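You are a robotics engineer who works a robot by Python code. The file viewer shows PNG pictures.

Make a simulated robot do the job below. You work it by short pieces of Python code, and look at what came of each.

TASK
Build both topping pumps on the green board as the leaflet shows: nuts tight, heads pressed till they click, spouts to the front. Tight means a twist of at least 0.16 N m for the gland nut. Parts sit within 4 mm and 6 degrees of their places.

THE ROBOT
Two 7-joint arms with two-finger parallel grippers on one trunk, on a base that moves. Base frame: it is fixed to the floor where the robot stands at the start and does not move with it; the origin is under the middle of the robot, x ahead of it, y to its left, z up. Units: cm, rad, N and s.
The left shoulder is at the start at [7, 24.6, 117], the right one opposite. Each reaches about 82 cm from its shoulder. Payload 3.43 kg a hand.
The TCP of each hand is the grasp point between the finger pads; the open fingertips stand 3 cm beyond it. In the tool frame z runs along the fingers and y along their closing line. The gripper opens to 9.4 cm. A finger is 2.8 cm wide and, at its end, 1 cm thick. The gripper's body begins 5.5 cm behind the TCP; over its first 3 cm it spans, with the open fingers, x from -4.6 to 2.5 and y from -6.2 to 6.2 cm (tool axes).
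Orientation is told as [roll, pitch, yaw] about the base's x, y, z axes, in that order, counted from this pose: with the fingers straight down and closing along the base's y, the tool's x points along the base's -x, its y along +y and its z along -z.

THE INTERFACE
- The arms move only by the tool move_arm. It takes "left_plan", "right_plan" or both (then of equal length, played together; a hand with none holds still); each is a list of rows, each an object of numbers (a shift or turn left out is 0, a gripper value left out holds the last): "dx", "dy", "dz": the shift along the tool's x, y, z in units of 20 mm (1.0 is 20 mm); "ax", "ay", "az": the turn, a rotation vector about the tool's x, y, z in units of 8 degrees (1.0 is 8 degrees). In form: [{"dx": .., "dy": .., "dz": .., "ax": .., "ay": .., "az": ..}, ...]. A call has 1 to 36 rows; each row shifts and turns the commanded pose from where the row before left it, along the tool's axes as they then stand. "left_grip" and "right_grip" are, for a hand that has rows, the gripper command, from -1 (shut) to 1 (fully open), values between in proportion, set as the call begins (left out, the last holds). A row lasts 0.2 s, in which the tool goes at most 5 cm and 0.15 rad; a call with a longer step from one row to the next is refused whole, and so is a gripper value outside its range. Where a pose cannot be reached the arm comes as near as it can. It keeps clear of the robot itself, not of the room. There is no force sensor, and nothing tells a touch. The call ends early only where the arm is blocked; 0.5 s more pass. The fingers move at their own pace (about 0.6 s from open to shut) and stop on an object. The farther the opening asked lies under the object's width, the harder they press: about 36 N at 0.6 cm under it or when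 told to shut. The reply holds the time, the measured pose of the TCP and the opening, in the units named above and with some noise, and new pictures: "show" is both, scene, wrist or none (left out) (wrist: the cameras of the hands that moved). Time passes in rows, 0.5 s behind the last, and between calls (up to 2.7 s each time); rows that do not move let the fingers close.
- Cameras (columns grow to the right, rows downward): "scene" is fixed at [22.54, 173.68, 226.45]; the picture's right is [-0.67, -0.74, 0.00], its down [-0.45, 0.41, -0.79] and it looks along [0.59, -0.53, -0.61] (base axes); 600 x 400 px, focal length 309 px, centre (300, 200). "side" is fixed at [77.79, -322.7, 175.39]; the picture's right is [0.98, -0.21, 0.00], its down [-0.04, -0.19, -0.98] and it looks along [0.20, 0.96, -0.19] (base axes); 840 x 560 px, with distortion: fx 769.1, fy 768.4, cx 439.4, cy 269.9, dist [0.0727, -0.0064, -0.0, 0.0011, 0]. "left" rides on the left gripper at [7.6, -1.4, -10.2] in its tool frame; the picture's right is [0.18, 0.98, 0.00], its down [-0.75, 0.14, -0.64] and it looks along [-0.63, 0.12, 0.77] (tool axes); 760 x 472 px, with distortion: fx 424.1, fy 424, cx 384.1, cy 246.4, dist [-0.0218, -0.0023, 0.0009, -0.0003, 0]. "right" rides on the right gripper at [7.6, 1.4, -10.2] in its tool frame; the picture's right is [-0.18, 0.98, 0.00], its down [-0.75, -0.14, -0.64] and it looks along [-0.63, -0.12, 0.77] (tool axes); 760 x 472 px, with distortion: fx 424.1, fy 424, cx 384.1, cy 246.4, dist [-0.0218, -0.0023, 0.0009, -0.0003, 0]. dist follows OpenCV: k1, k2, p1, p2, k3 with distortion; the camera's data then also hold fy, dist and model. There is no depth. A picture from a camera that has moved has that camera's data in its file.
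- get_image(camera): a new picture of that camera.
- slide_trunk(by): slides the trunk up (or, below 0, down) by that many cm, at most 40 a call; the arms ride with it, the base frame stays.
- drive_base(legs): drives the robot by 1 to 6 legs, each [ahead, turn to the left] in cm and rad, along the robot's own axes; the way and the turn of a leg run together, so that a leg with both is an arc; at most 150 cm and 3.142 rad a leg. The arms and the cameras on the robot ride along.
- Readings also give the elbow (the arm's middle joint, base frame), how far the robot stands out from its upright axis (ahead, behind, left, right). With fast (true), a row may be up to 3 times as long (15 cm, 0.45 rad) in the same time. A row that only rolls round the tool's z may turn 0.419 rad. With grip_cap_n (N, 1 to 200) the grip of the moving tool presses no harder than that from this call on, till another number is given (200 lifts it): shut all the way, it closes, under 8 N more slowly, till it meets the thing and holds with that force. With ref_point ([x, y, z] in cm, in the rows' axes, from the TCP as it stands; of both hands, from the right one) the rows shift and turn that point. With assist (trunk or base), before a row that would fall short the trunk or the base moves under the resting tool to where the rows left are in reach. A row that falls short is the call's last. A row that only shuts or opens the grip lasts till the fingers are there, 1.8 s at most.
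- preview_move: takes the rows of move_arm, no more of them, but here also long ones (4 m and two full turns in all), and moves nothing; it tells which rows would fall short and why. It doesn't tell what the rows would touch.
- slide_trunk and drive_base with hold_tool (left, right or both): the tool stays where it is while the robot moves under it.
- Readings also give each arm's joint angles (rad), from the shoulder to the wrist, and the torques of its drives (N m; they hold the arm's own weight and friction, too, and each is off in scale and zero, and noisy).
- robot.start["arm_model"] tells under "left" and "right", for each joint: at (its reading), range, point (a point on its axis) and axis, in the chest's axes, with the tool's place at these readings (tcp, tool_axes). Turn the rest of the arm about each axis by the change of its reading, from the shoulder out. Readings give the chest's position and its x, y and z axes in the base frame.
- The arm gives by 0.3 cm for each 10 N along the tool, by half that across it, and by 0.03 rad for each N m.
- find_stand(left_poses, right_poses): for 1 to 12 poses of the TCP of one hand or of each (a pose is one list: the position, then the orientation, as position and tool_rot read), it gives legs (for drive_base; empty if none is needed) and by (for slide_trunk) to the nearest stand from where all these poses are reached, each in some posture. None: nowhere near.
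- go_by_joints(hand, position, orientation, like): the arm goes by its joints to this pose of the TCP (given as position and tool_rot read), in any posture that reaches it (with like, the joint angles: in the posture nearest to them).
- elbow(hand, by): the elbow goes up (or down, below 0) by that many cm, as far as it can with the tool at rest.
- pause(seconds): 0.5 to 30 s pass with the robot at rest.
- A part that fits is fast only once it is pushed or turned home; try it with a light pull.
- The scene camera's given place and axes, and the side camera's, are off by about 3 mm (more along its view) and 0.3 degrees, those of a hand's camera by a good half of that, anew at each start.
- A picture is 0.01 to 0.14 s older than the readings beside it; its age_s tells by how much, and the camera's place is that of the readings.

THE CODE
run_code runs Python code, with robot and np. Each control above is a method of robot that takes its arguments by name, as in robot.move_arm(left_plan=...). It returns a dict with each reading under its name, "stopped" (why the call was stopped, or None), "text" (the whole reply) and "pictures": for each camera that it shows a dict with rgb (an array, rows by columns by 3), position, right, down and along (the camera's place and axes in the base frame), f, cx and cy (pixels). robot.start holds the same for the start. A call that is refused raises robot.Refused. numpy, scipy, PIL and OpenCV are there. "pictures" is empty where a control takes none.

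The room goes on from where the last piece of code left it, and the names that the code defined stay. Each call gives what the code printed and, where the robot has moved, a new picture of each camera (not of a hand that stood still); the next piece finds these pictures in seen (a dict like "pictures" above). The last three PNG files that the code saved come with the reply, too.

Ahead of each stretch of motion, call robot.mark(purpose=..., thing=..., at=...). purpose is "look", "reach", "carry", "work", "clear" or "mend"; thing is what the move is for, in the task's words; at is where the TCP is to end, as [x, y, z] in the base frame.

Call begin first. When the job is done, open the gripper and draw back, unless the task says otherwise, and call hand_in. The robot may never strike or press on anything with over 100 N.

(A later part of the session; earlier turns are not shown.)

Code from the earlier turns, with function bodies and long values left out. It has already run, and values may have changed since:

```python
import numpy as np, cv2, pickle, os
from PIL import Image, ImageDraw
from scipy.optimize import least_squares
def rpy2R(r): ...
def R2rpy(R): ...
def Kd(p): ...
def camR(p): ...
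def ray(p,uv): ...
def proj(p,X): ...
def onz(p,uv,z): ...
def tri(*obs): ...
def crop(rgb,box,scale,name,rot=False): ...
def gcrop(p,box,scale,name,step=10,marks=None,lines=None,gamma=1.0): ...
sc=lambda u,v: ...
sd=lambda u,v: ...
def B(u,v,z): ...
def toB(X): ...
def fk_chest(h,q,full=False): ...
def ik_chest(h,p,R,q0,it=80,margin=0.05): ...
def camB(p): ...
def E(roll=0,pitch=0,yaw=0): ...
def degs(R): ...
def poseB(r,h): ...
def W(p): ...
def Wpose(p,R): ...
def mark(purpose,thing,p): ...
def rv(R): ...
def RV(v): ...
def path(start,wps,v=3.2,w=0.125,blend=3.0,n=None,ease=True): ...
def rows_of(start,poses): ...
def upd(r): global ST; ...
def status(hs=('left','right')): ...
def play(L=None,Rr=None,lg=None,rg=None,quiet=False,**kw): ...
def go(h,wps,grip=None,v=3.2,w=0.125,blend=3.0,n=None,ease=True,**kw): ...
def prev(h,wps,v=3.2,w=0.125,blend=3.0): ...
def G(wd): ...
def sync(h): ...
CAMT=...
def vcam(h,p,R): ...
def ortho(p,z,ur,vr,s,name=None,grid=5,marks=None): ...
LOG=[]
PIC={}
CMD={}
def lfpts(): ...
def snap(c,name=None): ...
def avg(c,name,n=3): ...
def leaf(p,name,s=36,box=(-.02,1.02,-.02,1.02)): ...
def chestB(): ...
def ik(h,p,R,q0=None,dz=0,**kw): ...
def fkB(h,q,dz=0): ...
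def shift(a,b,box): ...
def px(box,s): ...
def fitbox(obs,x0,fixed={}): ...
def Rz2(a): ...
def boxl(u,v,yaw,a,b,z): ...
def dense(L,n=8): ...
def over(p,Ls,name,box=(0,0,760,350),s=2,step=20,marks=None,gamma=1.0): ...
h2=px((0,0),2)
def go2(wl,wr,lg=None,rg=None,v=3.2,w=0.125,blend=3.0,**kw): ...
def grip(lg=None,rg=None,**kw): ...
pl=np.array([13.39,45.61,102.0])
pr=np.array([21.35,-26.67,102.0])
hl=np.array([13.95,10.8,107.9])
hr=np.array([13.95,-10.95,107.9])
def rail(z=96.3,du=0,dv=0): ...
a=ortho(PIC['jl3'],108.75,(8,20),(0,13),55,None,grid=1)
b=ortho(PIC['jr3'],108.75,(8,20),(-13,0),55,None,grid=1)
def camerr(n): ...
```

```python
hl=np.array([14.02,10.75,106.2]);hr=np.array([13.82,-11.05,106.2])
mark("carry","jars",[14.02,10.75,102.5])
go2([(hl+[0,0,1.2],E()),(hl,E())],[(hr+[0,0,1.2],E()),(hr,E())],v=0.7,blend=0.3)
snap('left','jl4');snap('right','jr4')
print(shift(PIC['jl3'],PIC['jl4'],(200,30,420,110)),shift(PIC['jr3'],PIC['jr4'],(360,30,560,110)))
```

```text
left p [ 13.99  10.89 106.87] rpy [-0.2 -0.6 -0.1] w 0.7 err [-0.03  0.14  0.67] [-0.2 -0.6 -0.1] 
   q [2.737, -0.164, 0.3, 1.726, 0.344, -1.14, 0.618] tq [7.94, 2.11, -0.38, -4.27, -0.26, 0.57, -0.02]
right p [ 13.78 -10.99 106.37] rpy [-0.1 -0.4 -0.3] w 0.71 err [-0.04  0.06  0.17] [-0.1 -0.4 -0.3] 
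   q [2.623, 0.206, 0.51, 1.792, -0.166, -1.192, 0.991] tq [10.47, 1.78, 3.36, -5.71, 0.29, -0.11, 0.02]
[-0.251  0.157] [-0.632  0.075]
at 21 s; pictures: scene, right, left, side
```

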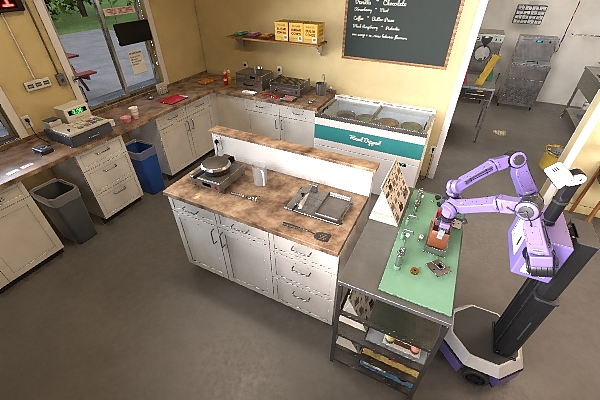

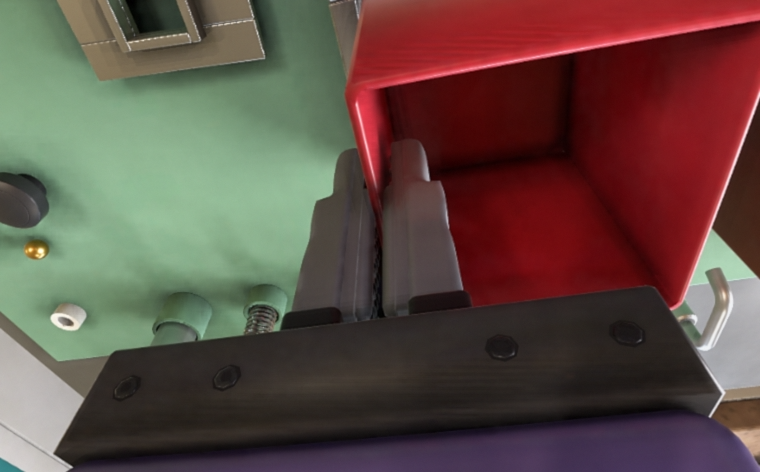

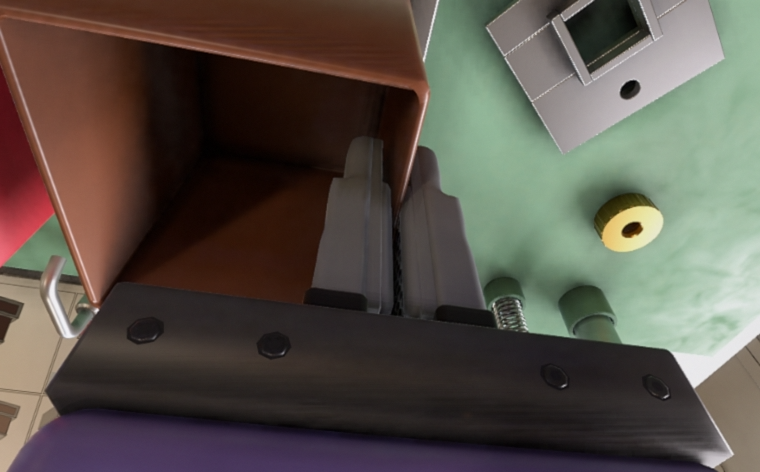

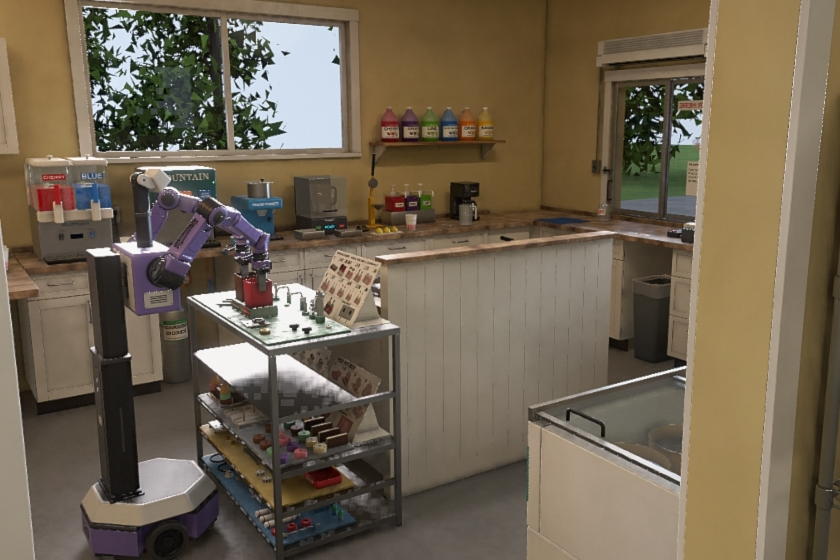

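```python
def jac(h,q):
    p,R,pts,axs=fkB(h,q); return np.vstack([np.cross(axs,p-pts).T/100,axs.T])
def wrench(h,i0,i1=-1,ret=False):
    q=LOG[i1][h+'_joint angles']; J=jac(h,q); d=np.array(LOG[i1][h+'_joint torques'])-LOG[i0][h+'_joint torques']
    sg=np.array([.8,.8,.4,.7,.12,.12,.08]); 
    A=np.vstack([-J.T/sg[:,None],np.diag([1/10,1/10,1/30,1/1,1/1,1/1])]); x=np.linalg.lstsq(A,np.r_[d/sg,np.zeros(6)],rcond=None)[0]
    print(h,'dtq',d,'F',np.round(x[:3],1),'M',np.round(x[3:],2))
    if ret: return x
for h in CMD: wrench(h,-2); print(fkB(h,ST[h+'_joint angles'])[0]-CMD[h][0],degs(fkB(h,ST[h+'_joint angles'])[1]),degs(fkB(h,LOG[-2][h+'_joint angles'])[1]))
a=ortho(PIC['jl4'],96.3,(7,21),(8,30),32,None,grid=1);b=ortho(PIC['jr4'],96.3,(7,21),(-30,-8),32,None,grid=1)
c=ortho(PIC['jl3'],96.3,(7,21),(8,30),32,None,grid=1);d=ortho(PIC['jr3'],96.3,(7,21),(-30,-8),32,None,grid=1)
Image.fromarray(np.vstack([np.hstack([np.array(a),np.array(b)]),np.hstack([np.array(c),np.array(d)])])).save('a.png')
gcrop(snap('side'),(215,255,305,330),10,'b.png')
```

```text
left dtq [-6.75 -3.07 -0.88  3.55 -0.15  0.45  0.01] F [-4.8 -0.4 17.1] M [ 0.04 -0.22 -0.02]
[-0.005  0.179  0.866] [-0.199 -0.618 -0.044] [-0.018  0.034  0.172]
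right dtq [-0.36 -0.46 -0.07  2.19  0.17 -0.07  0.02] F [5.  0.7 2.4] M [-0.17  0.69  0.02]
[-0.107  0.042  0.253] [-0.151 -0.547 -0.198] [-0.075 -0.196 -0.2  ]
at 21 s; pictures: a.png, b.png
```

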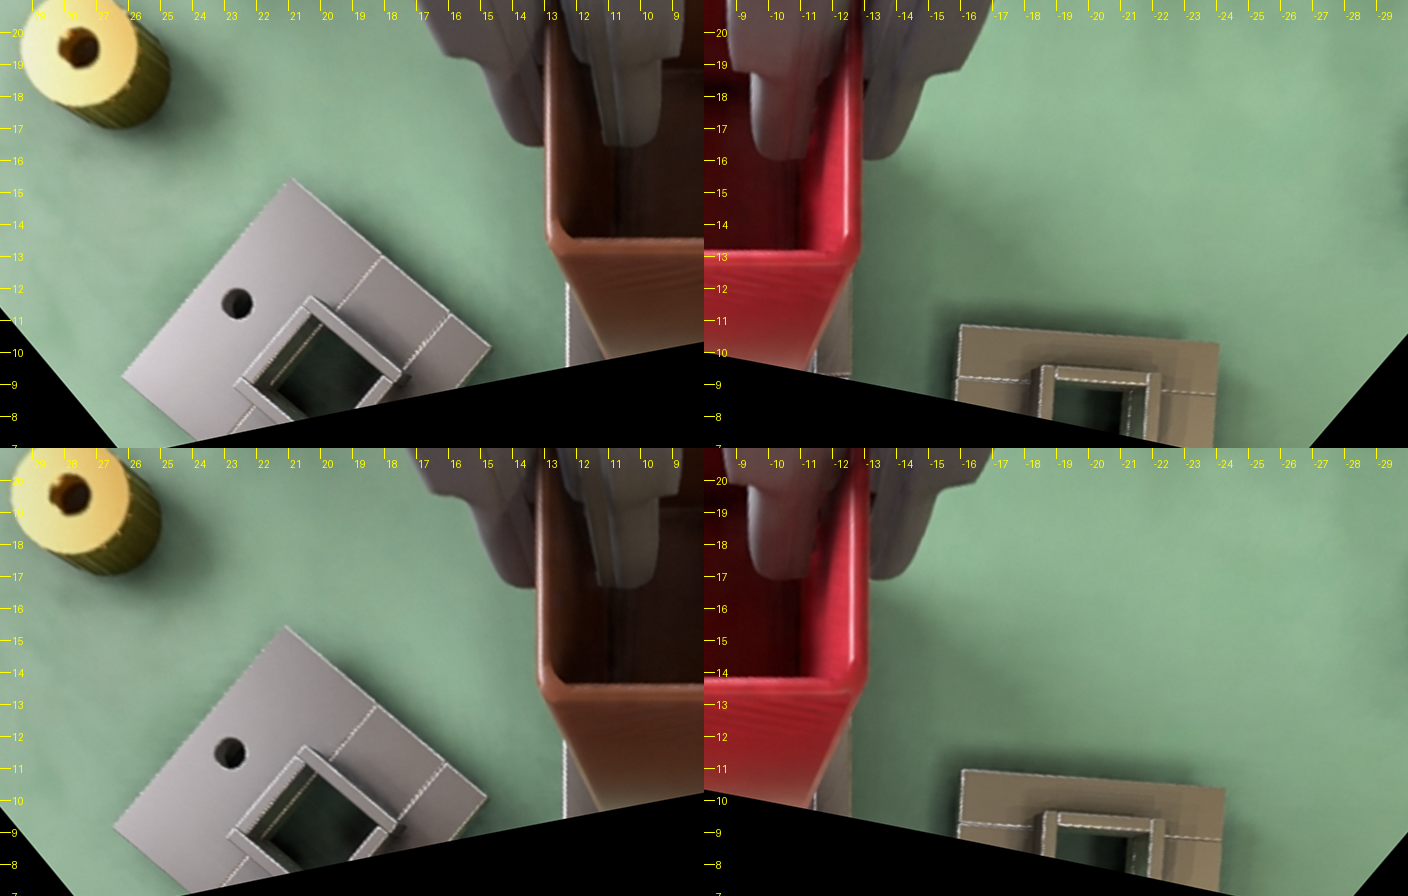

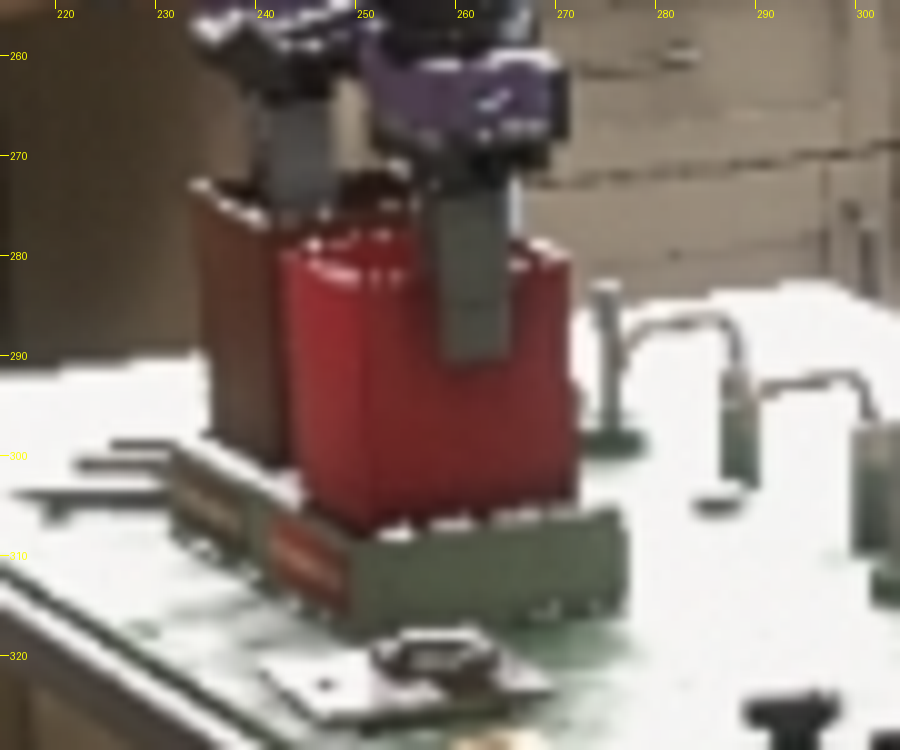

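```python
mark("mend","chocolate jar",[13.77,10.75,105.6])
L=[(np.array(p),E()) for p in[(13.95,10.75,106.9),(13.77,10.75,107.0),(13.77,10.75,106.7),(13.77,10.75,106.2),(13.77,10.75,105.9)]]
Rr=[(np.array([13.82,-11.05,z]),E()) for z in(106.0,105.7,105.4,105.1,105.0)]
play(L,Rr)
for h in CMD: wrench(h,-3)
```

```text
left p [ 13.85  10.91 106.83] rpy [-0.2 -1.4  0.1] w 0.7 err [0.08 0.16 0.93] [-0.2 -1.4  0.1] 
   q [2.747, -0.168, 0.302, 1.745, 0.337, -1.114, 0.613] tq [5.17, 2.19, -0.22, -3.04, -0.13, 0.27, -0.16]
right p [ 13.76 -11.11 105.03] rpy [ 0.1 -0.5 -0.3] w 0.71 err [-0.06 -0.06  0.03] [ 0.1 -0.5 -0.3] 
   q [2.606, 0.201, 0.501, 1.805, -0.185, -1.152, 0.983] tq [9.71, 2.03, 2.97, -6.11, 0.32, -0.41, -0.04]
left dtq [-9.52 -2.99 -0.72  4.78 -0.02  0.15 -0.13] F [-6.2 -0.7 21.7] M [ 0.24 -0.84  0.13]
right dtq [-1.12 -0.21 -0.46  1.79  0.2  -0.37 -0.04] F [3.1 1.2 2.1] M [-0.12  0.03 -0.04]
at 22 s; pictures: scene, right, side
```

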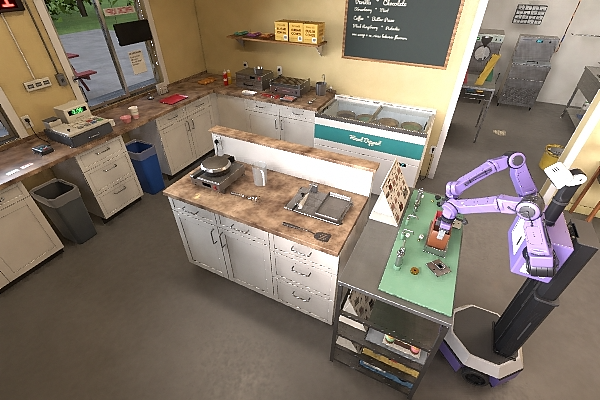

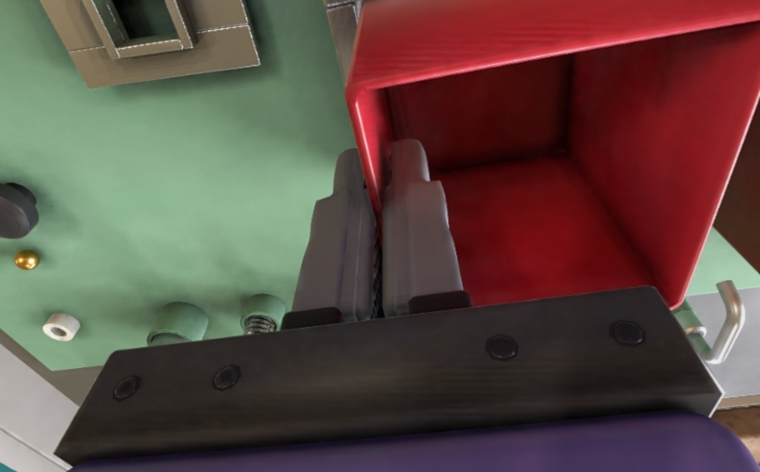

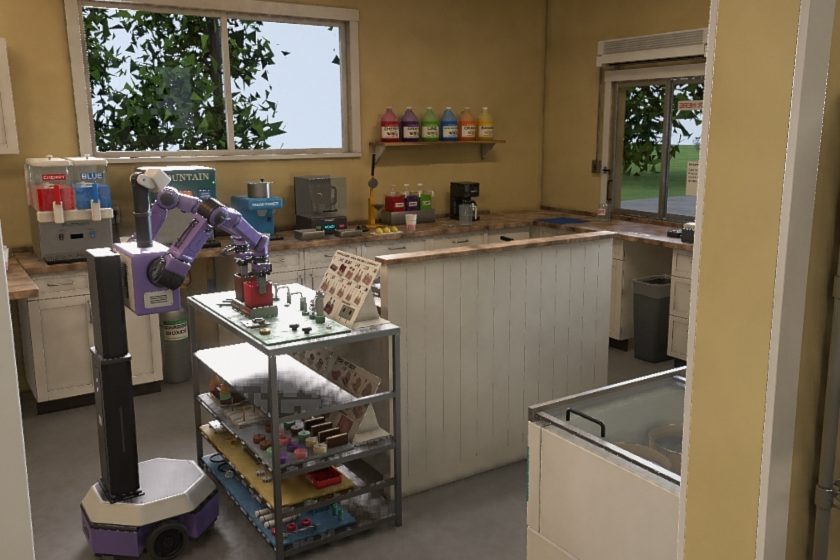

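```python
snap('left','jl5');snap('right','jr5')
print(shift(PIC['jl3'],PIC['jl5'],(200,30,420,110)))
a=gcrop(PIC['jl5'],(380,0,480,100),6,None);b=gcrop(PIC['jr5'],(300,0,400,100),6,None)
Image.fromarray(np.hstack([np.array(a),np.array(b)])).save('a.png')
# lid corners as landmarks for the left camera
for n,pts in(('le0',[(358,100),(432,139.5),(483,62.5),(402.5,12)]),('jl3',[(480.5,24.5),(555.5,150),(709,56.5)])):
    print(n,onz(PIC[n],np.array(pts),92.6))
```

```text
[-0.659 -0.511]
le0 [[11.194 15.696 92.6  ]
 [17.282 22.984 92.6  ]
 [ 9.781 29.13  92.6  ]
 [ 3.658 21.804 92.6  ]]
jl3 [[10.651 15.686 92.6  ]
 [16.992 23.074 92.6  ]
 [ 9.643 29.369 92.6  ]]
at 22 s; pictures: a.png
```

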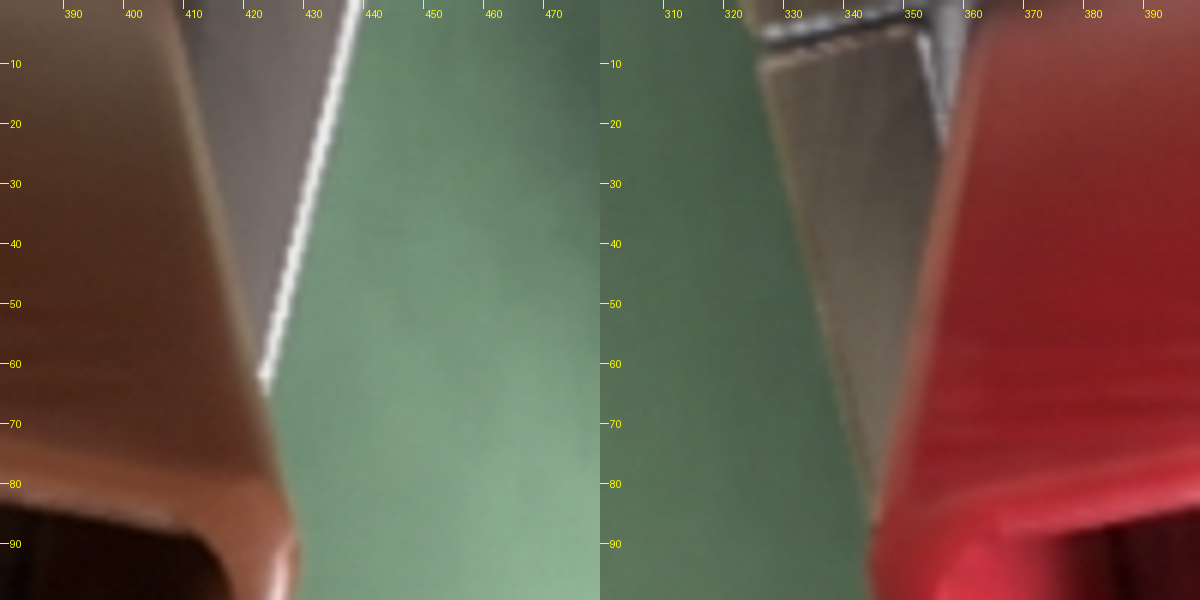

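```python
mark("mend","chocolate jar",[13.7,10.75,106.0])
L=[(np.array(p),E()) for p in[(13.75,10.75,106.9),(13.7,10.75,107.5),(13.7,10.75,107.5),(13.7,10.75,107.1),(13.7,10.75,106.7),(13.7,10.75,106.3),(13.7,10.75,106.1)]]
Rr=[(np.array([13.87,-11.05,z]),E()) for z in(104.6,104.1,103.6,103.1,102.7,102.5,102.4)]
play(L,Rr)
for h in CMD: wrench(h,-4)
```

```text
left p [ 13.87  10.91 106.82] rpy [-0.2 -1.2  0.1] w 0.7 err [0.17 0.16 0.72] [-0.2 -1.2  0.1] 
   q [2.747, -0.166, 0.304, 1.745, 0.337, -1.115, 0.614] tq [7.27, 1.84, 0.91, -3.92, 0.15, 0.0, -0.02]
right p [ 13.84 -11.04 102.53] rpy [-0.1 -0.1 -0.2] w 0.71 err [-0.03  0.01  0.13] [-0.1 -0.1 -0.2] 
   q [2.553, 0.195, 0.496, 1.813, -0.239, -1.093, 0.984] tq [10.19, 2.11, 3.51, -6.46, 0.18, -0.07, -0.01]
left dtq [-7.42 -3.34  0.41  3.9   0.26 -0.12  0.01] F [-3.4  2.  16.3] M [-0.18 -0.86 -0.02]
right dtq [-0.64 -0.13  0.08  1.44  0.06 -0.03 -0.01] F [3.  0.1 1.8] M [-0.05  0.45 -0.01]
at 24 s; pictures: scene, right, side
```

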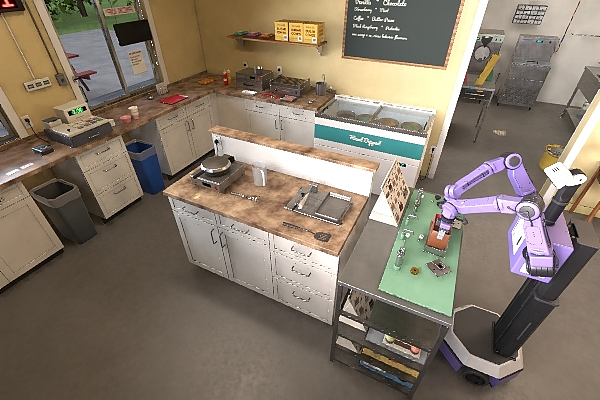

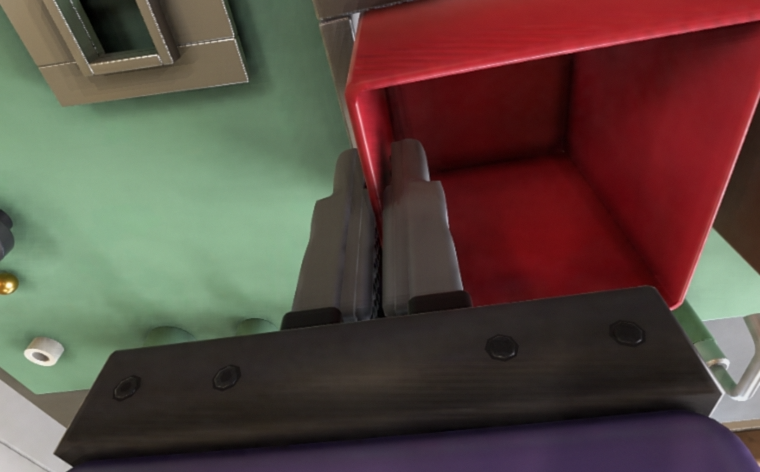

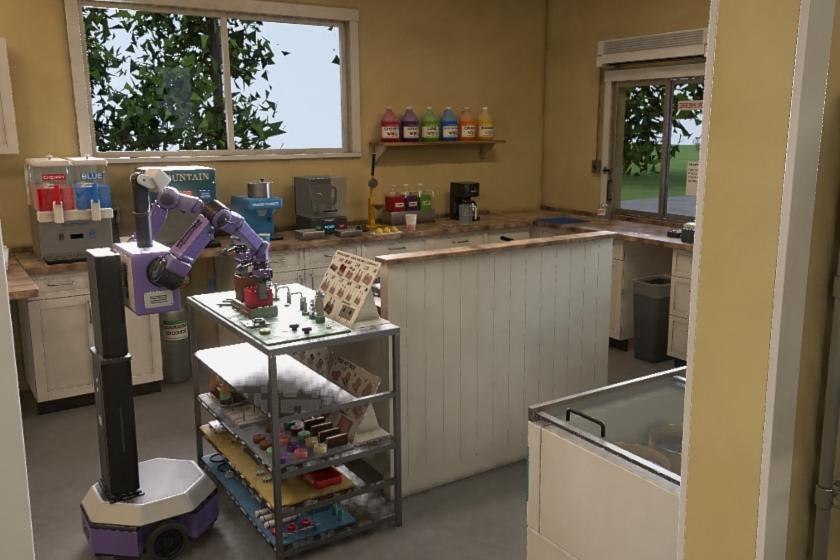

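```python
snap('left','jl6');snap('right','jr6')
def onplane(p,uv,ax,val):
    v=ray(p,uv); o=np.array(p['position']); return o+v*((val-o[ax])/v[...,ax])[...,None]
def totool(p,uv,ax,val):
    h=p['cam']; c=vcam(h,np.zeros(3),np.eye(3)); return onplane(c,uv,ax,val)
print('left edge in tool frame',totool(PIC['jl6'],np.array([(406.3,0),(415,35),(423,64),(427.5,84)]),0,4.62))
print('right edge in tool frame',totool(PIC['jr6'],np.array([(361,0),(357.5,22),(351,55),(345,84)]),0,4.55))
for n,uv in(('jl5',[(439,0),(424.5,64)]),('jr5',[(325.5,11),(343,84)])):
    X=onz(PIC[n],np.array(uv),96.3); p=PIC[n]; R=camR(p).T@CAMT[p['cam']][1]; t=p['position']-R@CAMT[p['cam']][0]; print(n,X,(X-t)@R,t,degs(R))
a=gcrop(PIC['jl6'],(380,0,480,100),6,None);b=gcrop(PIC['jr6'],(300,0,400,100),6,None)
Image.fromarray(np.hstack([np.array(a),np.array(b)])).save('a.png')
gcrop(snap('side'),(215,255,305,330),10,'b.png')
gcrop(snap('scene'),(415,205,475,265),14,'c.png')
```

```text
left edge in tool frame [[ 4.62   0.05   8.91 ]
 [ 4.62   0.087  3.425]
 [ 4.62   0.128  0.638]
 [ 4.62   0.125 -0.796]]
right edge in tool frame [[ 4.55  -0.12   9.394]
 [ 4.55  -0.069  5.423]
 [ 4.55  -0.056  1.6  ]
 [ 4.55  -0.056 -0.633]]
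jl5 [[ 9.364 12.294 96.3  ]
 [12.084 12.335 96.3  ]] [[ 4.648  1.542 10.41 ]
 [ 1.929  1.583 10.474]] [ 13.766  10.764 106.82 ] [-0.094 -1.354 -0.002]
jr5 [[  9.407 -12.458  96.3  ]
 [ 12.391 -12.491  96.3  ]] [[ 4.516 -1.566  8.852]
 [ 1.532 -1.593  8.885]] [ 13.829 -10.876 105.198] [-0.137 -0.633 -0.122]
at 24 s; pictures: a.png, b.png, c.png
```

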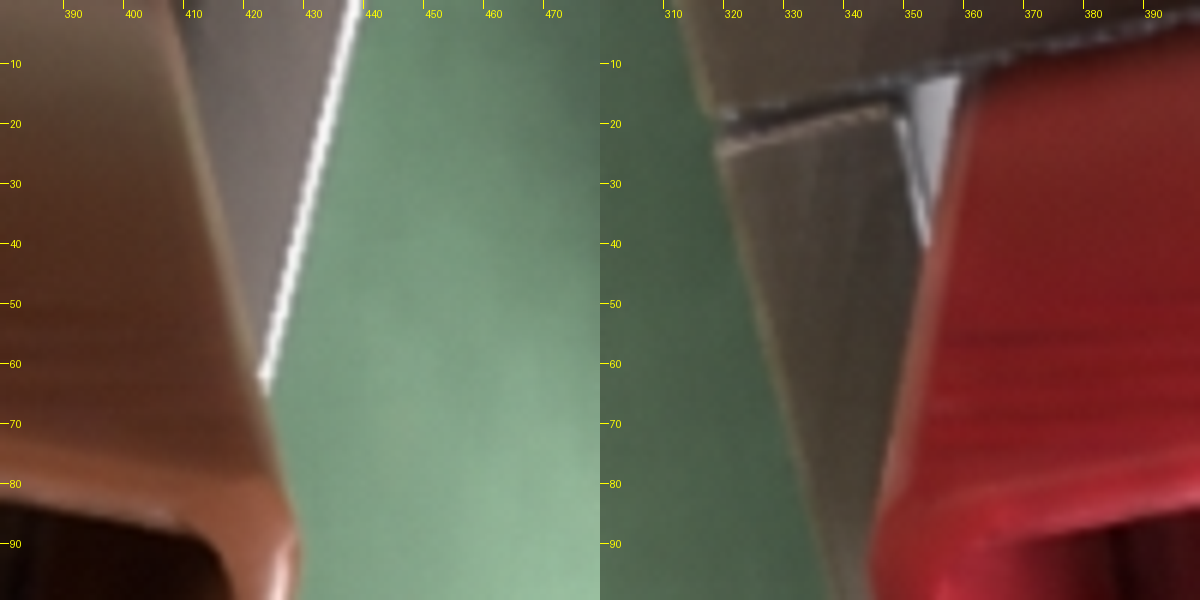

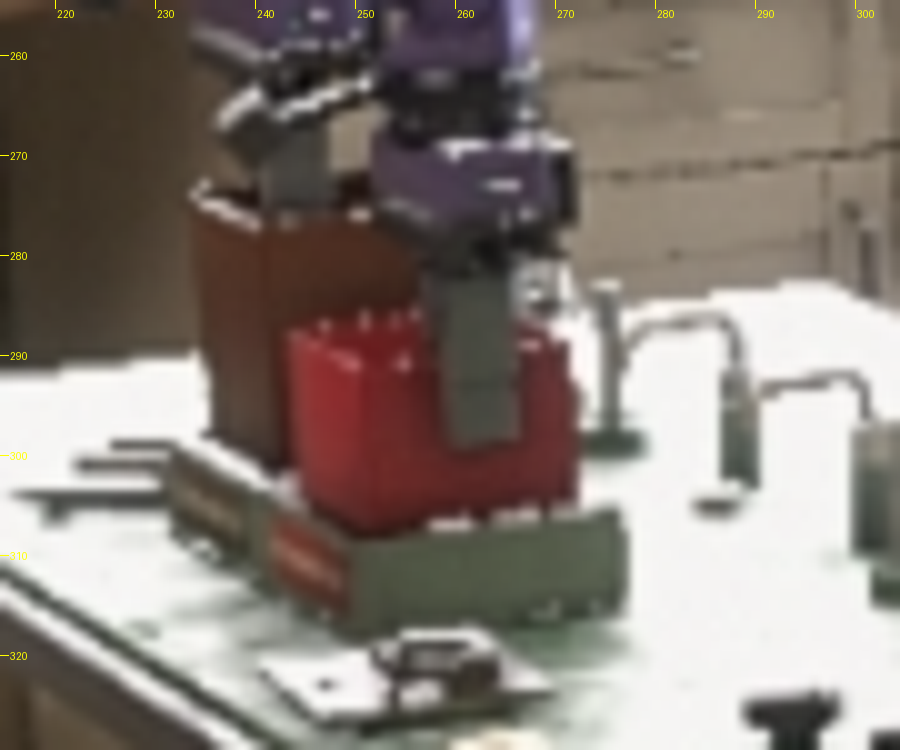

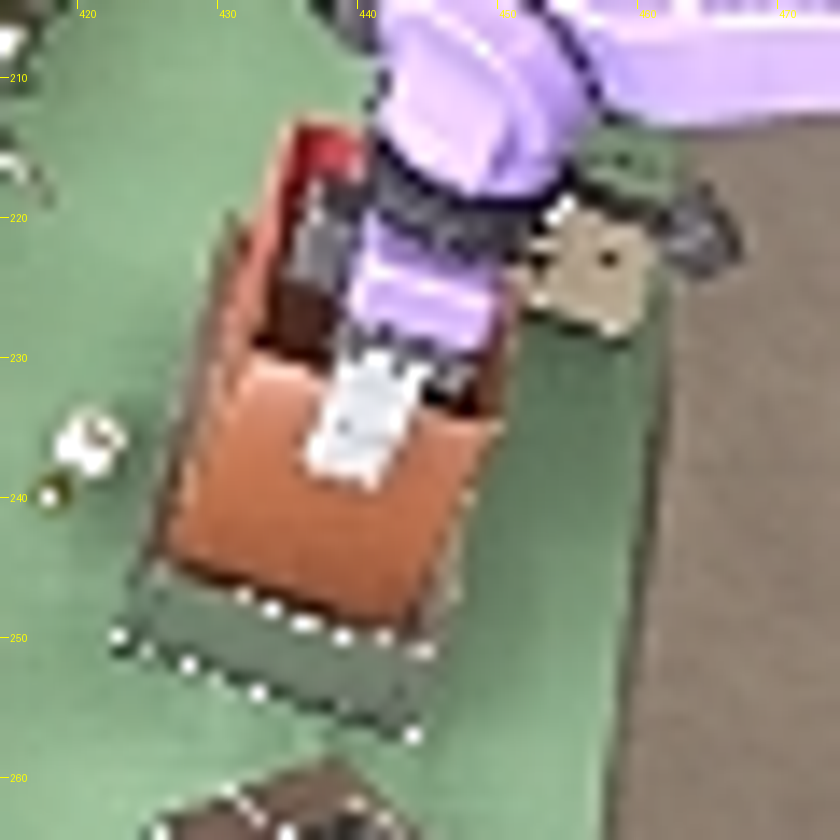

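```python
gcrop(PIC['ri1'],(145,55,300,185),6,'a.png')
gcrop(PIC['jr6'],(0,0,270,115),4,'b.png')
gcrop(PIC['jl4'],(475,0,735,160),4,'c.png')
```

```text
at 24 s; pictures: a.png, b.png, c.png
```

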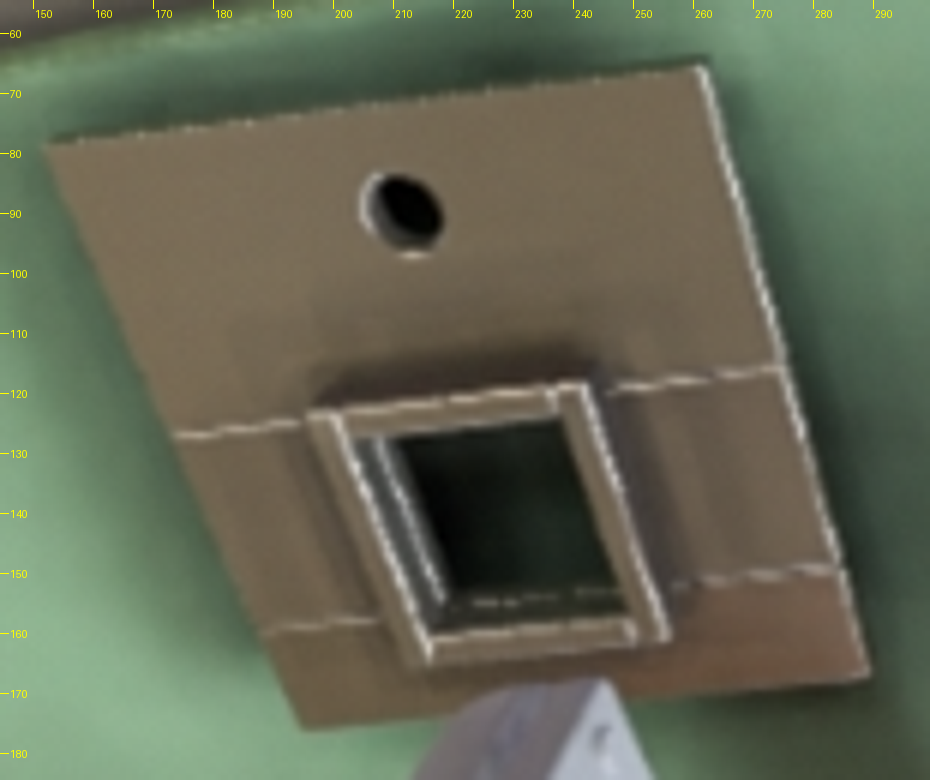

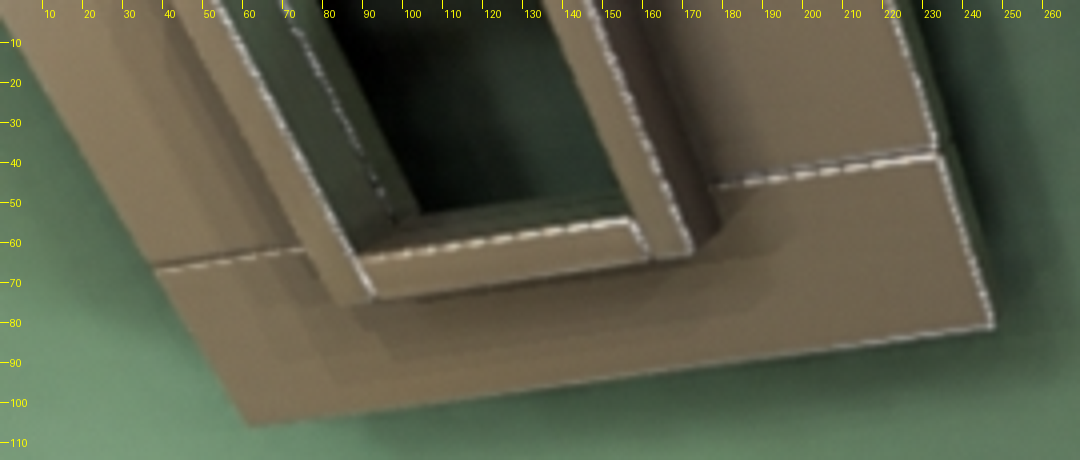

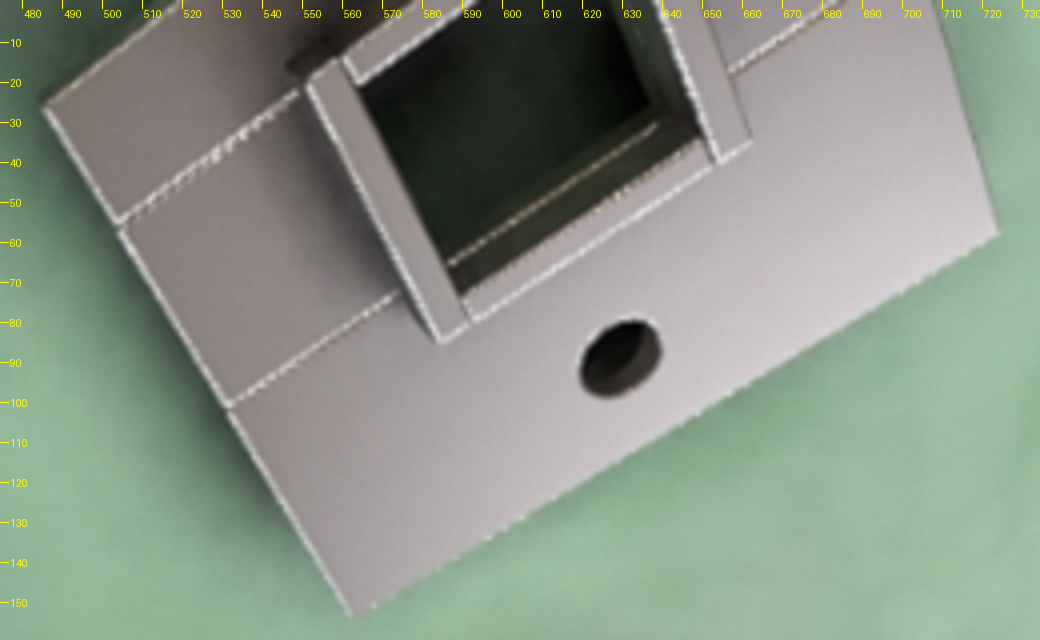

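```python
lib6=r'''
def Rz2(a): a=np.radians(a); return np.array([[np.cos(a),-np.sin(a),0],[np.sin(a),np.cos(a),0],[0,0,1]])
def px(box,s): return lambda x,y:np.array((box[0]+x/s-.5,box[1]+y/s-.5))
h2=px((0,0),2)
def moved(p,d):
    q=dict(p); w=RV(np.radians(d[3:6])); t=p['tool'][0] if 'tool' in p else p['position']
    q['position']=t+w@(p['position']-t)+d[:3]
    for k in('right','down','along'): q[k]=w@p[k]
    return q
def fit(obs,x0,fixed={},prior={},camsig=(.08,.1),pxs=.6,verbose=True,big={}):
    """obs: (picture name, function of params -> 3D point, uv)"""
    names=list(x0); cams=sorted(set(o[0] for o in obs))
    def un(x):
        d=dict(zip(names,x));d.update(fixed); return type('P',(),d),{c:moved(PIC[c],x[len(names)+6*i:len(names)+6*i+6]) for i,c in enumerate(cams)}
    sg=np.concatenate([[big.get(c,camsig[0])]*3+[camsig[1]]*3 for c in cams])
    def f(x):
        P,C=un(x)
        return np.concatenate([(proj(C[c],np.array(fn(P),float))-uv)/pxs for c,fn,uv in obs]+[x[len(names):]/sg]+[[(getattr(P,k)-m)/s] for k,(m,s) in prior.items()])
    s=least_squares(f,np.r_[[x0[n] for n in names],np.zeros(6*len(cams))],loss='soft_l1',f_scale=2)
    sd_=np.sqrt(np.diag(np.linalg.pinv(s.jac.T@s.jac)))
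    if verbose:
        print(' '.join('%s=%.2f(%.2f)'%(n,v,e) for n,v,e in zip(names,s.x,sd_)))
        res=np.linalg.norm(s.fun[:2*len(obs)].reshape(-1,2),axis=1)*pxs; print('res px',np.round(res,1))
        if verbose>1:
            for i,c in enumerate(cams): print(c,np.round(s.x[len(names)+6*i:len(names)+6*i+6],2))
    return un(s.x)
'''
open('lib6.py','w').write(lib6); exec(lib6)
def lidpt(w,kind,sa=0,sb=0):
    def fn(P):
        u,v,y=(P.uR,P.vR,P.yR) if w=='R' else (P.uL,P.vL,P.yL)
        l={'p':(sa*P.S/2,sb*P.S/2,P.zt),'o':(P.ab+sa*P.So/2,sb*P.So/2,P.zb),'i':(P.ab+sa*P.Si/2,sb*P.Si/2,P.zb),'h':(P.ah,0,P.zt)}[kind]
        return np.array([u,v,0])+Rz2(y)@l
    return fn
a=px((145,55),6);b=px((0,0),4);c=px((475,0),4)
obs=[('ri1',lidpt('R',k,sa,sb),a(x,y)) for k,sa,sb,x,y in[('p',-1,-1,44,143),('p',-1,1,706,64),('p',1,1,872,677),('p',1,-1,302,731),('h',0,0,402,214),('o',-1,-1,307,410),('o',-1,1,588,381),('o',1,1,671,638),('o',1,-1,409,667),('i',-1,1,562,417),('i',1,1,634,619),('i',-1,-1,345,437),('i',1,-1,421,638)]]
obs+=[('jr6',lidpt('R',k,sa,sb),b(x,y)) for k,sa,sb,x,y in[('p',1,-1,247,427),('p',1,1,995,329),('o',1,1,695,254),('o',1,-1,340,305),('i',1,1,630,217),('i',1,-1,358,257)]]
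obs+=[('jl4',lidpt('L',k,sa,sb),c(x,y)) for k,sa,sb,x,y in[('p',-1,1,350,617),('p',-1,-1,1000,232),('p',1,1,42,105),('o',-1,1,440,345),('o',-1,-1,753,143),('o',1,1,304,84),('i',-1,1,462,294),('i',1,1,358,85),('i',-1,-1,700,139),('h',0,0,621,358)]]
obs+=[('le0',lidpt('L','p',sa,sb),np.array(uv)) for sa,sb,uv in[(1,1,(357,99.5)),(-1,1,(431.5,139)),(-1,-1,(482.5,62.5)),(1,-1,(402,11.5))]]
obs+=[('ri1',lidpt('L','p',sa,sb),np.array(uv)) for sa,sb,uv in[(1,1,(643,103)),(-1,1,(709,154))]]
LID,C=fit(obs,dict(uR=6.7,vR=-21.6,yR=-4,uL=10.2,vL=22.5,yL=-130,S=9.5,zt=92.3,zb=93.2,ab=1,So=4,Si=3.2,ah=-3.2),verbose=2,big={'le0':.3})
```

```text
uR=6.63(0.08) vR=-21.78(0.13) yR=-4.17(0.16) uL=10.40(0.08) vL=22.52(0.13) yL=-130.26(0.14) S=9.75(0.07) zt=92.25(0.19) zb=93.24(0.19) ab=1.22(0.02) So=4.30(0.04) Si=3.31(0.03) ah=-3.34(0.04)
res px [0.4 0.2 0.3 0.3 1.  0.5 0.5 0.6 0.3 0.2 0.8 0.8 0.9 0.5 0.1 0.3 0.3 0.9 0.8 0.6 0.3 0.8 0.3 0.4 0.5 0.8 1.  1.2 0.4 1.3 0.1 0.9 0.2 0.1 0.3]
jl4 [ 0.06 -0.02 -0.05 -0.05 -0.04  0.04]
jr6 [-0.11  0.07 -0.    0.01  0.02 -0.03]
le0 [-0.18  0.15  0.15  0.03  0.01 -0.06]
ri1 [ 0.05 -0.05  0.05 -0.1  -0.04  0.05]
at 24 s; pictures: none, as the robot has not moved
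```

```python
bR=np.array([LID.uR,LID.vR,0])+Rz2(LID.yR)@[LID.ab,0,0]; bL=np.array([LID.uL,LID.vL,0])+Rz2(LID.yL)@[LID.ab,0,0]; print(bR,bL)
def hold(h,n): return [CMD[h]]*n
mark("mend","chocolate jar",[13.72,10.75,107.7])
p0=CMD['right'][0]
Rr=hold('right',2)+path(CMD['right'],[(p0+[0,0,6.5],E()),(bR+[0,2,108],E(0,0,LID.yR)),(bR+[0,0,102],E(0,0,LID.yR))],blend=2.5)
L=path(CMD['left'],[(np.array([13.72,10.75,107.7]),E(0,0.7,0))],n=4)
play(L,Rr,rg=G(6.5))
snap('left','jl7');snap('right','lr1')
a=gcrop(PIC['jl7'],(330,0,480,100),7,'a.png')
```

```text
[  7.845 -21.869   0.   ] [ 9.616 21.587  0.   ]
left p [ 13.83  10.9  107.55] rpy [0.1 0.4 0.2] w 0.7 err [ 0.11  0.15 -0.15] [ 0.1 -0.3  0.2] 
   q [2.745, -0.162, 0.305, 1.716, 0.356, -1.185, 0.641] tq [14.24, 4.32, 0.33, -7.51, -0.01, 0.07, -0.03]
right p [  7.82 -21.85 102.13] rpy [-0.1  0.1 -4.1] w 6.48 err [-0.02  0.02  0.13] [-0.   0.1  0.1] 
   q [2.8, 0.45, 0.253, 2.143, -0.412, -1.018, 0.948] tq [7.77, -1.25, 3.19, -5.42, -0.04, 0.08, -0.01]
at 27 s; pictures: scene, right, left, side, a.png
```

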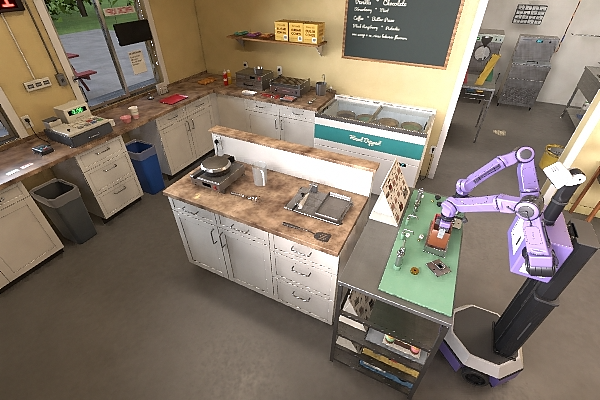

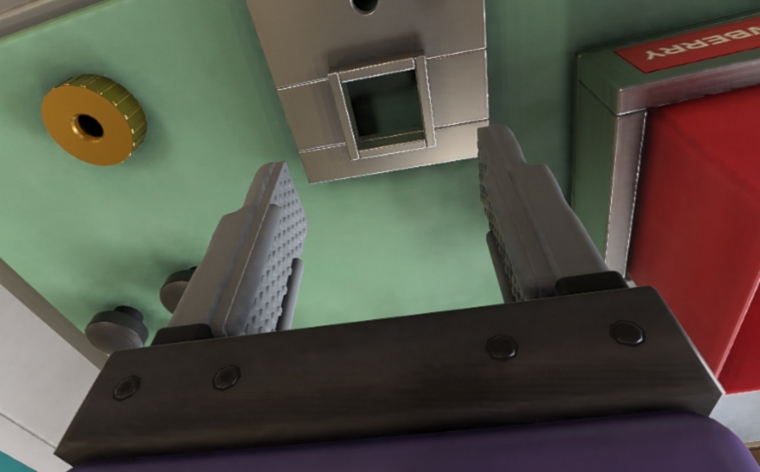

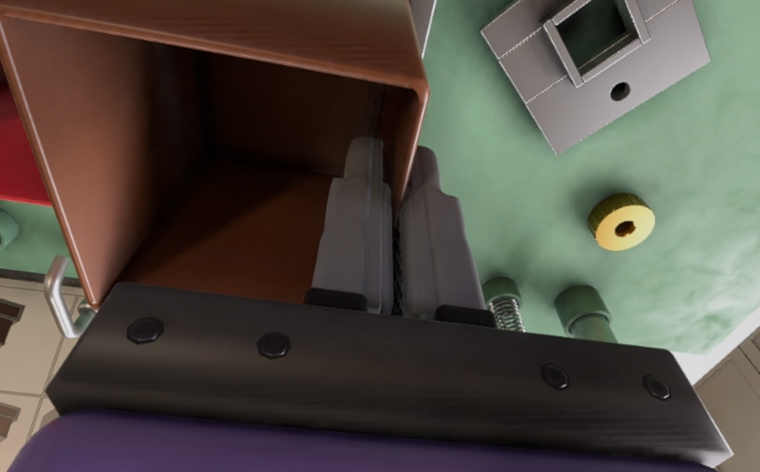

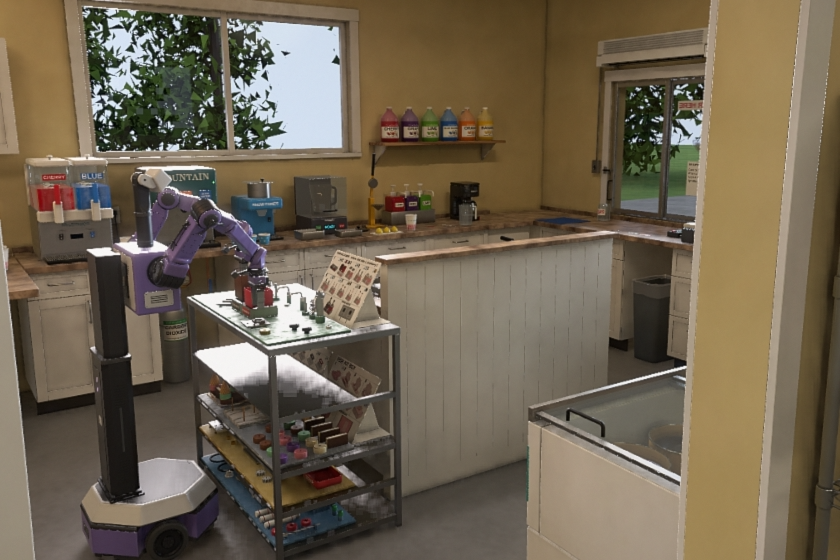

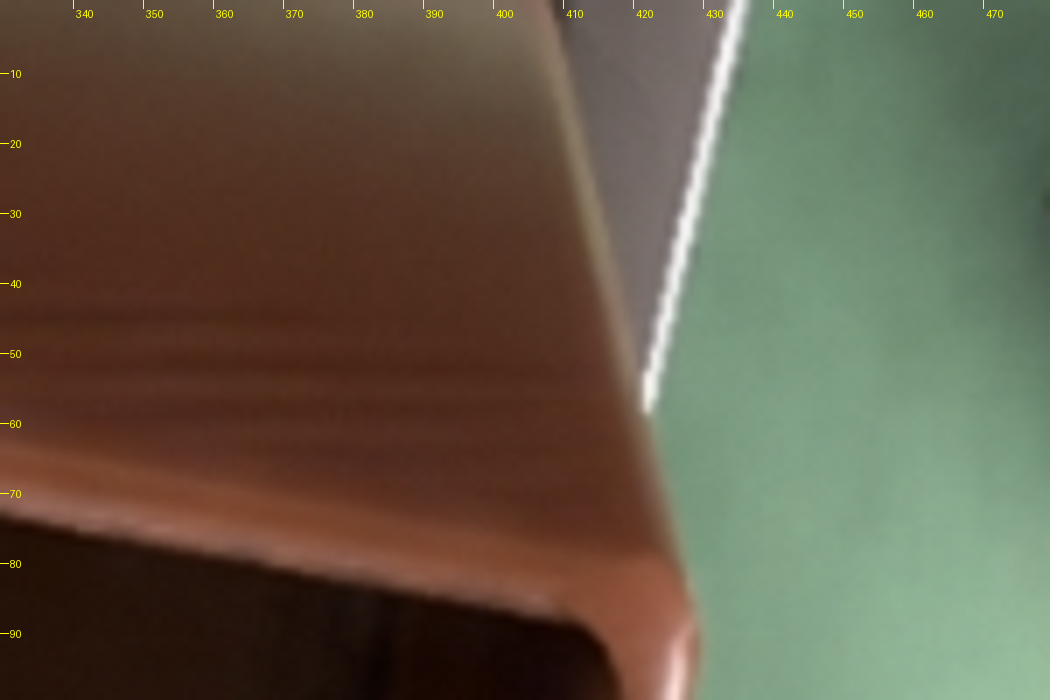

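```python
lib7=r'''
def track(n0,uv0,n1,X,half=9,search=7,nrm=(0,0,1)):
    """find in picture n1 the point X seen at uv0 in n0 (patch warped by the plane through X)"""
    p0,p1=PIC[n0],PIC[n1]; X=np.array(X,float); c=proj(p1,X); nrm=np.array(nrm,float)
    g=np.arange(-half,half+1); gx,gy=np.meshgrid(g,g); uv=np.c_[gx.ravel(),gy.ravel()]+c
    v=ray(p1,uv); o=p1['position']; Y=o+v*(((X-o)@nrm)/(v@nrm))[:,None]
    m=(proj(p0,Y)-proj(p0,X)+uv0).reshape(*gx.shape,2).astype(np.float32)
    T=cv2.remap(p0['rgb'].astype(np.float32),m[...,0],m[...,1],cv2.INTER_CUBIC)
    I=cv2.getRectSubPix(p1['rgb'],(2*(half+search)+1,)*2,(float(c[0]),float(c[1])),patchType=cv2.CV_32F)
    s=cv2.matchTemplate(I,T,cv2.TM_CCOEFF_NORMED); j,i=np.unravel_index(s.argmax(),s.shape); d=np.array([i,j],float)-search
    if 0<i<2*search and 0<j<2*search:
        d[0]+=.5*(s[j,i-1]-s[j,i+1])/(s[j,i-1]-2*s[j,i]+s[j,i+1]); d[1]+=.5*(s[j-1,i]-s[j+1,i])/(s[j-1,i]-2*s[j,i]+s[j+1,i])
    return c+d,s.max()
def toolof(c):
    h=c['cam']; R=camR(c).T@CAMT[h][1]; U_,_,Vt=np.linalg.svd(R); R=U_@Vt; return c['position']-R@CAMT[h][0],R
'''
open('lib7.py','w').write(lib7); exec(lib7)
def railpt(sa,vk,inner):
    def fn(P):
        hu=P.Wl/2+(0 if inner in(1,) else P.t); 
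        l=(sa*(P.Wl/2+(0 if inner else P.t)),np.sign(vk)*(P.pv+P.Wl/2*(1 if abs(vk)>=2 else -1)+(P.t if abs(vk)==3 else 0)),P.zr)
        return np.array([P.ur,P.vr,0])+Rz2(P.yr)@l
    return fn
b=px((310,60),4.5);c=px((80,60),5)
obsr=[('ri1',railpt(-1,-3,0),b(58,373)),('ri1',railpt(-1,3,0),b(1440,153)),('ri1',railpt(1,-3,0),b(194,851)),('ri1',railpt(-1,-2,1),b(134,417)),('ri1',railpt(-1,2,1),b(1358,225)),('ri1',railpt(1,-2,1),b(236,805)),('ri1',railpt(1,-1,1),b(679,745)),('ri1',railpt(1,1,1),b(820,724)),('ri1',railpt(-1,1,1),b(812,308)),('ri1',railpt(-1,-1,1),b(646,333)),
 ('le0',railpt(-1,-3,0),c(49,381)),('le0',railpt(-1,3,0),c(1177,154)),('le0',railpt(1,3,0),c(1327,659)),('le0',railpt(-1,-2,1),c(136,421)),('le0',railpt(-1,2,1),c(1140,220)),('le0',railpt(1,2,1),c(1262,623)),
 ('jr6',railpt(-1,-3,1),np.array((318.3,21.5))),('jr6',railpt(-1,-2,1),np.array((350.5,14.5)))]
obs2=[]
for n in('jl7','jl5','jl3'):
  for o in obs:
    if o[0]=='jl4':
        uv,s=track('jl4',o[2],n,o[1](LID))
        if s>.85: obs2.append((n,o[1],uv))
X0=dict(uR=6.7,vR=-21.6,yR=-4,uL=10.2,vL=22.5,yL=-130,S=9.5,zt=92.3,zb=93.2,ab=1,So=4,Si=3.2,ah=-3.2,ur=13.95,vr=0,yr=0,Wl=9.7,t=1.1,pv=6.3,zr=96.3)
P,C=fit(obs+obsr+obs2,X0,verbose=2,big={'le0':.3})
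rim=totool(PIC['jl7'],np.array([(300,57.5),(100,23.5),(93.5,306),(60,222),(0.5,27)]),2,-0.8); print(rim)
for n in('jl3','jl4','jl5','jl7'):
    t,R=toolof(C[n]); print(n,t,degs(R),'bottom',t+R@[0,-4.5,10.7])
t,R=toolof(C['jr6']); print(t,degs(R),t+R@[-.1,4.55,10.7])
gcrop(PIC['lr1'],(240,0,660,190),3.5,'a.png')
```

```text
uR=6.53(0.07) vR=-21.69(0.12) yR=-4.15(0.16) uL=10.32(0.05) vL=22.47(0.09) yL=-130.36(0.08) S=9.71(0.06) zt=92.41(0.15) zb=93.40(0.15) ab=1.20(0.01) So=4.28(0.03) Si=3.28(0.02) ah=-3.33(0.03) ur=14.02(0.08) vr=-0.10(0.05) yr=-0.10(0.11) Wl=9.68(0.05) t=1.18(0.02) pv=6.41(0.03) zr=96.04(0.15)
res px [0.4 0.1 0.4 0.4 1.1 0.5 0.5 0.5 0.3 0.1 1.  0.9 1.  0.8 0.5 0.3 0.4 0.8 1.  0.4 0.3 0.4 0.3 0.2 0.6 0.6 1.  1.1 0.4 1.8 0.4 0.9 0.4 0.4 0.1 0.7 0.9 0.7 0.2
 0.3 0.3 1.  0.5 0.4 0.8 1.  0.3 0.6 0.2 0.6 1.  0.3 0.1 0.5 0.3 0.3 0.2 0.2 0.8 0.5 1.  1.2 0.6 0.7 0.3 0.4 0.5 0.4 0.6 0.7 0.8 1.2 0.7 0.2 0.3 0.4 0.3 0.2
 0.6 0.5 0.9 1.  0.6]
jl3 [ 0.11 -0.08 -0.07 -0.08 -0.05 -0.02]
jl4 [ 0.   -0.   -0.02 -0.03 -0.02  0.02]
jl5 [ 0.07  0.   -0.02 -0.04 -0.05  0.02]
jl7 [-0.01  0.03 -0.   -0.01 -0.01  0.01]
jr6 [-0.22  0.11  0.05 -0.01  0.02 -0.02]
le0 [-0.15  0.08  0.04  0.07 -0.01 -0.  ]
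ri1 [-0.01 -0.06  0.07 -0.05 -0.05  0.06]
[[ 4.667 -2.662 -0.8  ]
 [ 4.622 -6.719 -0.8  ]
 [-4.426 -8.946 -0.8  ]
 [-0.914 -9.014 -0.8  ]
 [ 4.214 -8.794 -0.8  ]]
jl3 [ 14.016  10.743 107.979] [0.049 0.178 0.017] bottom [13.985  6.252 97.275]
jl4 [ 14.054  10.795 106.918] [-0.143 -0.637 -0.063] bottom [14.168  6.268 96.23 ]
jl5 [ 13.836  10.771 106.797] [-0.13  -1.402  0.015] bottom [14.098  6.247 96.11 ]
jl7 [ 13.966  10.747 107.567] [0.186 0.502 0.031] bottom [13.874  6.282 96.853]
[ 13.747 -10.962 102.644] [-0.185 -0.197 -0.223] [13.902 -6.447 91.93 ]
at 27 s; pictures: a.png
```

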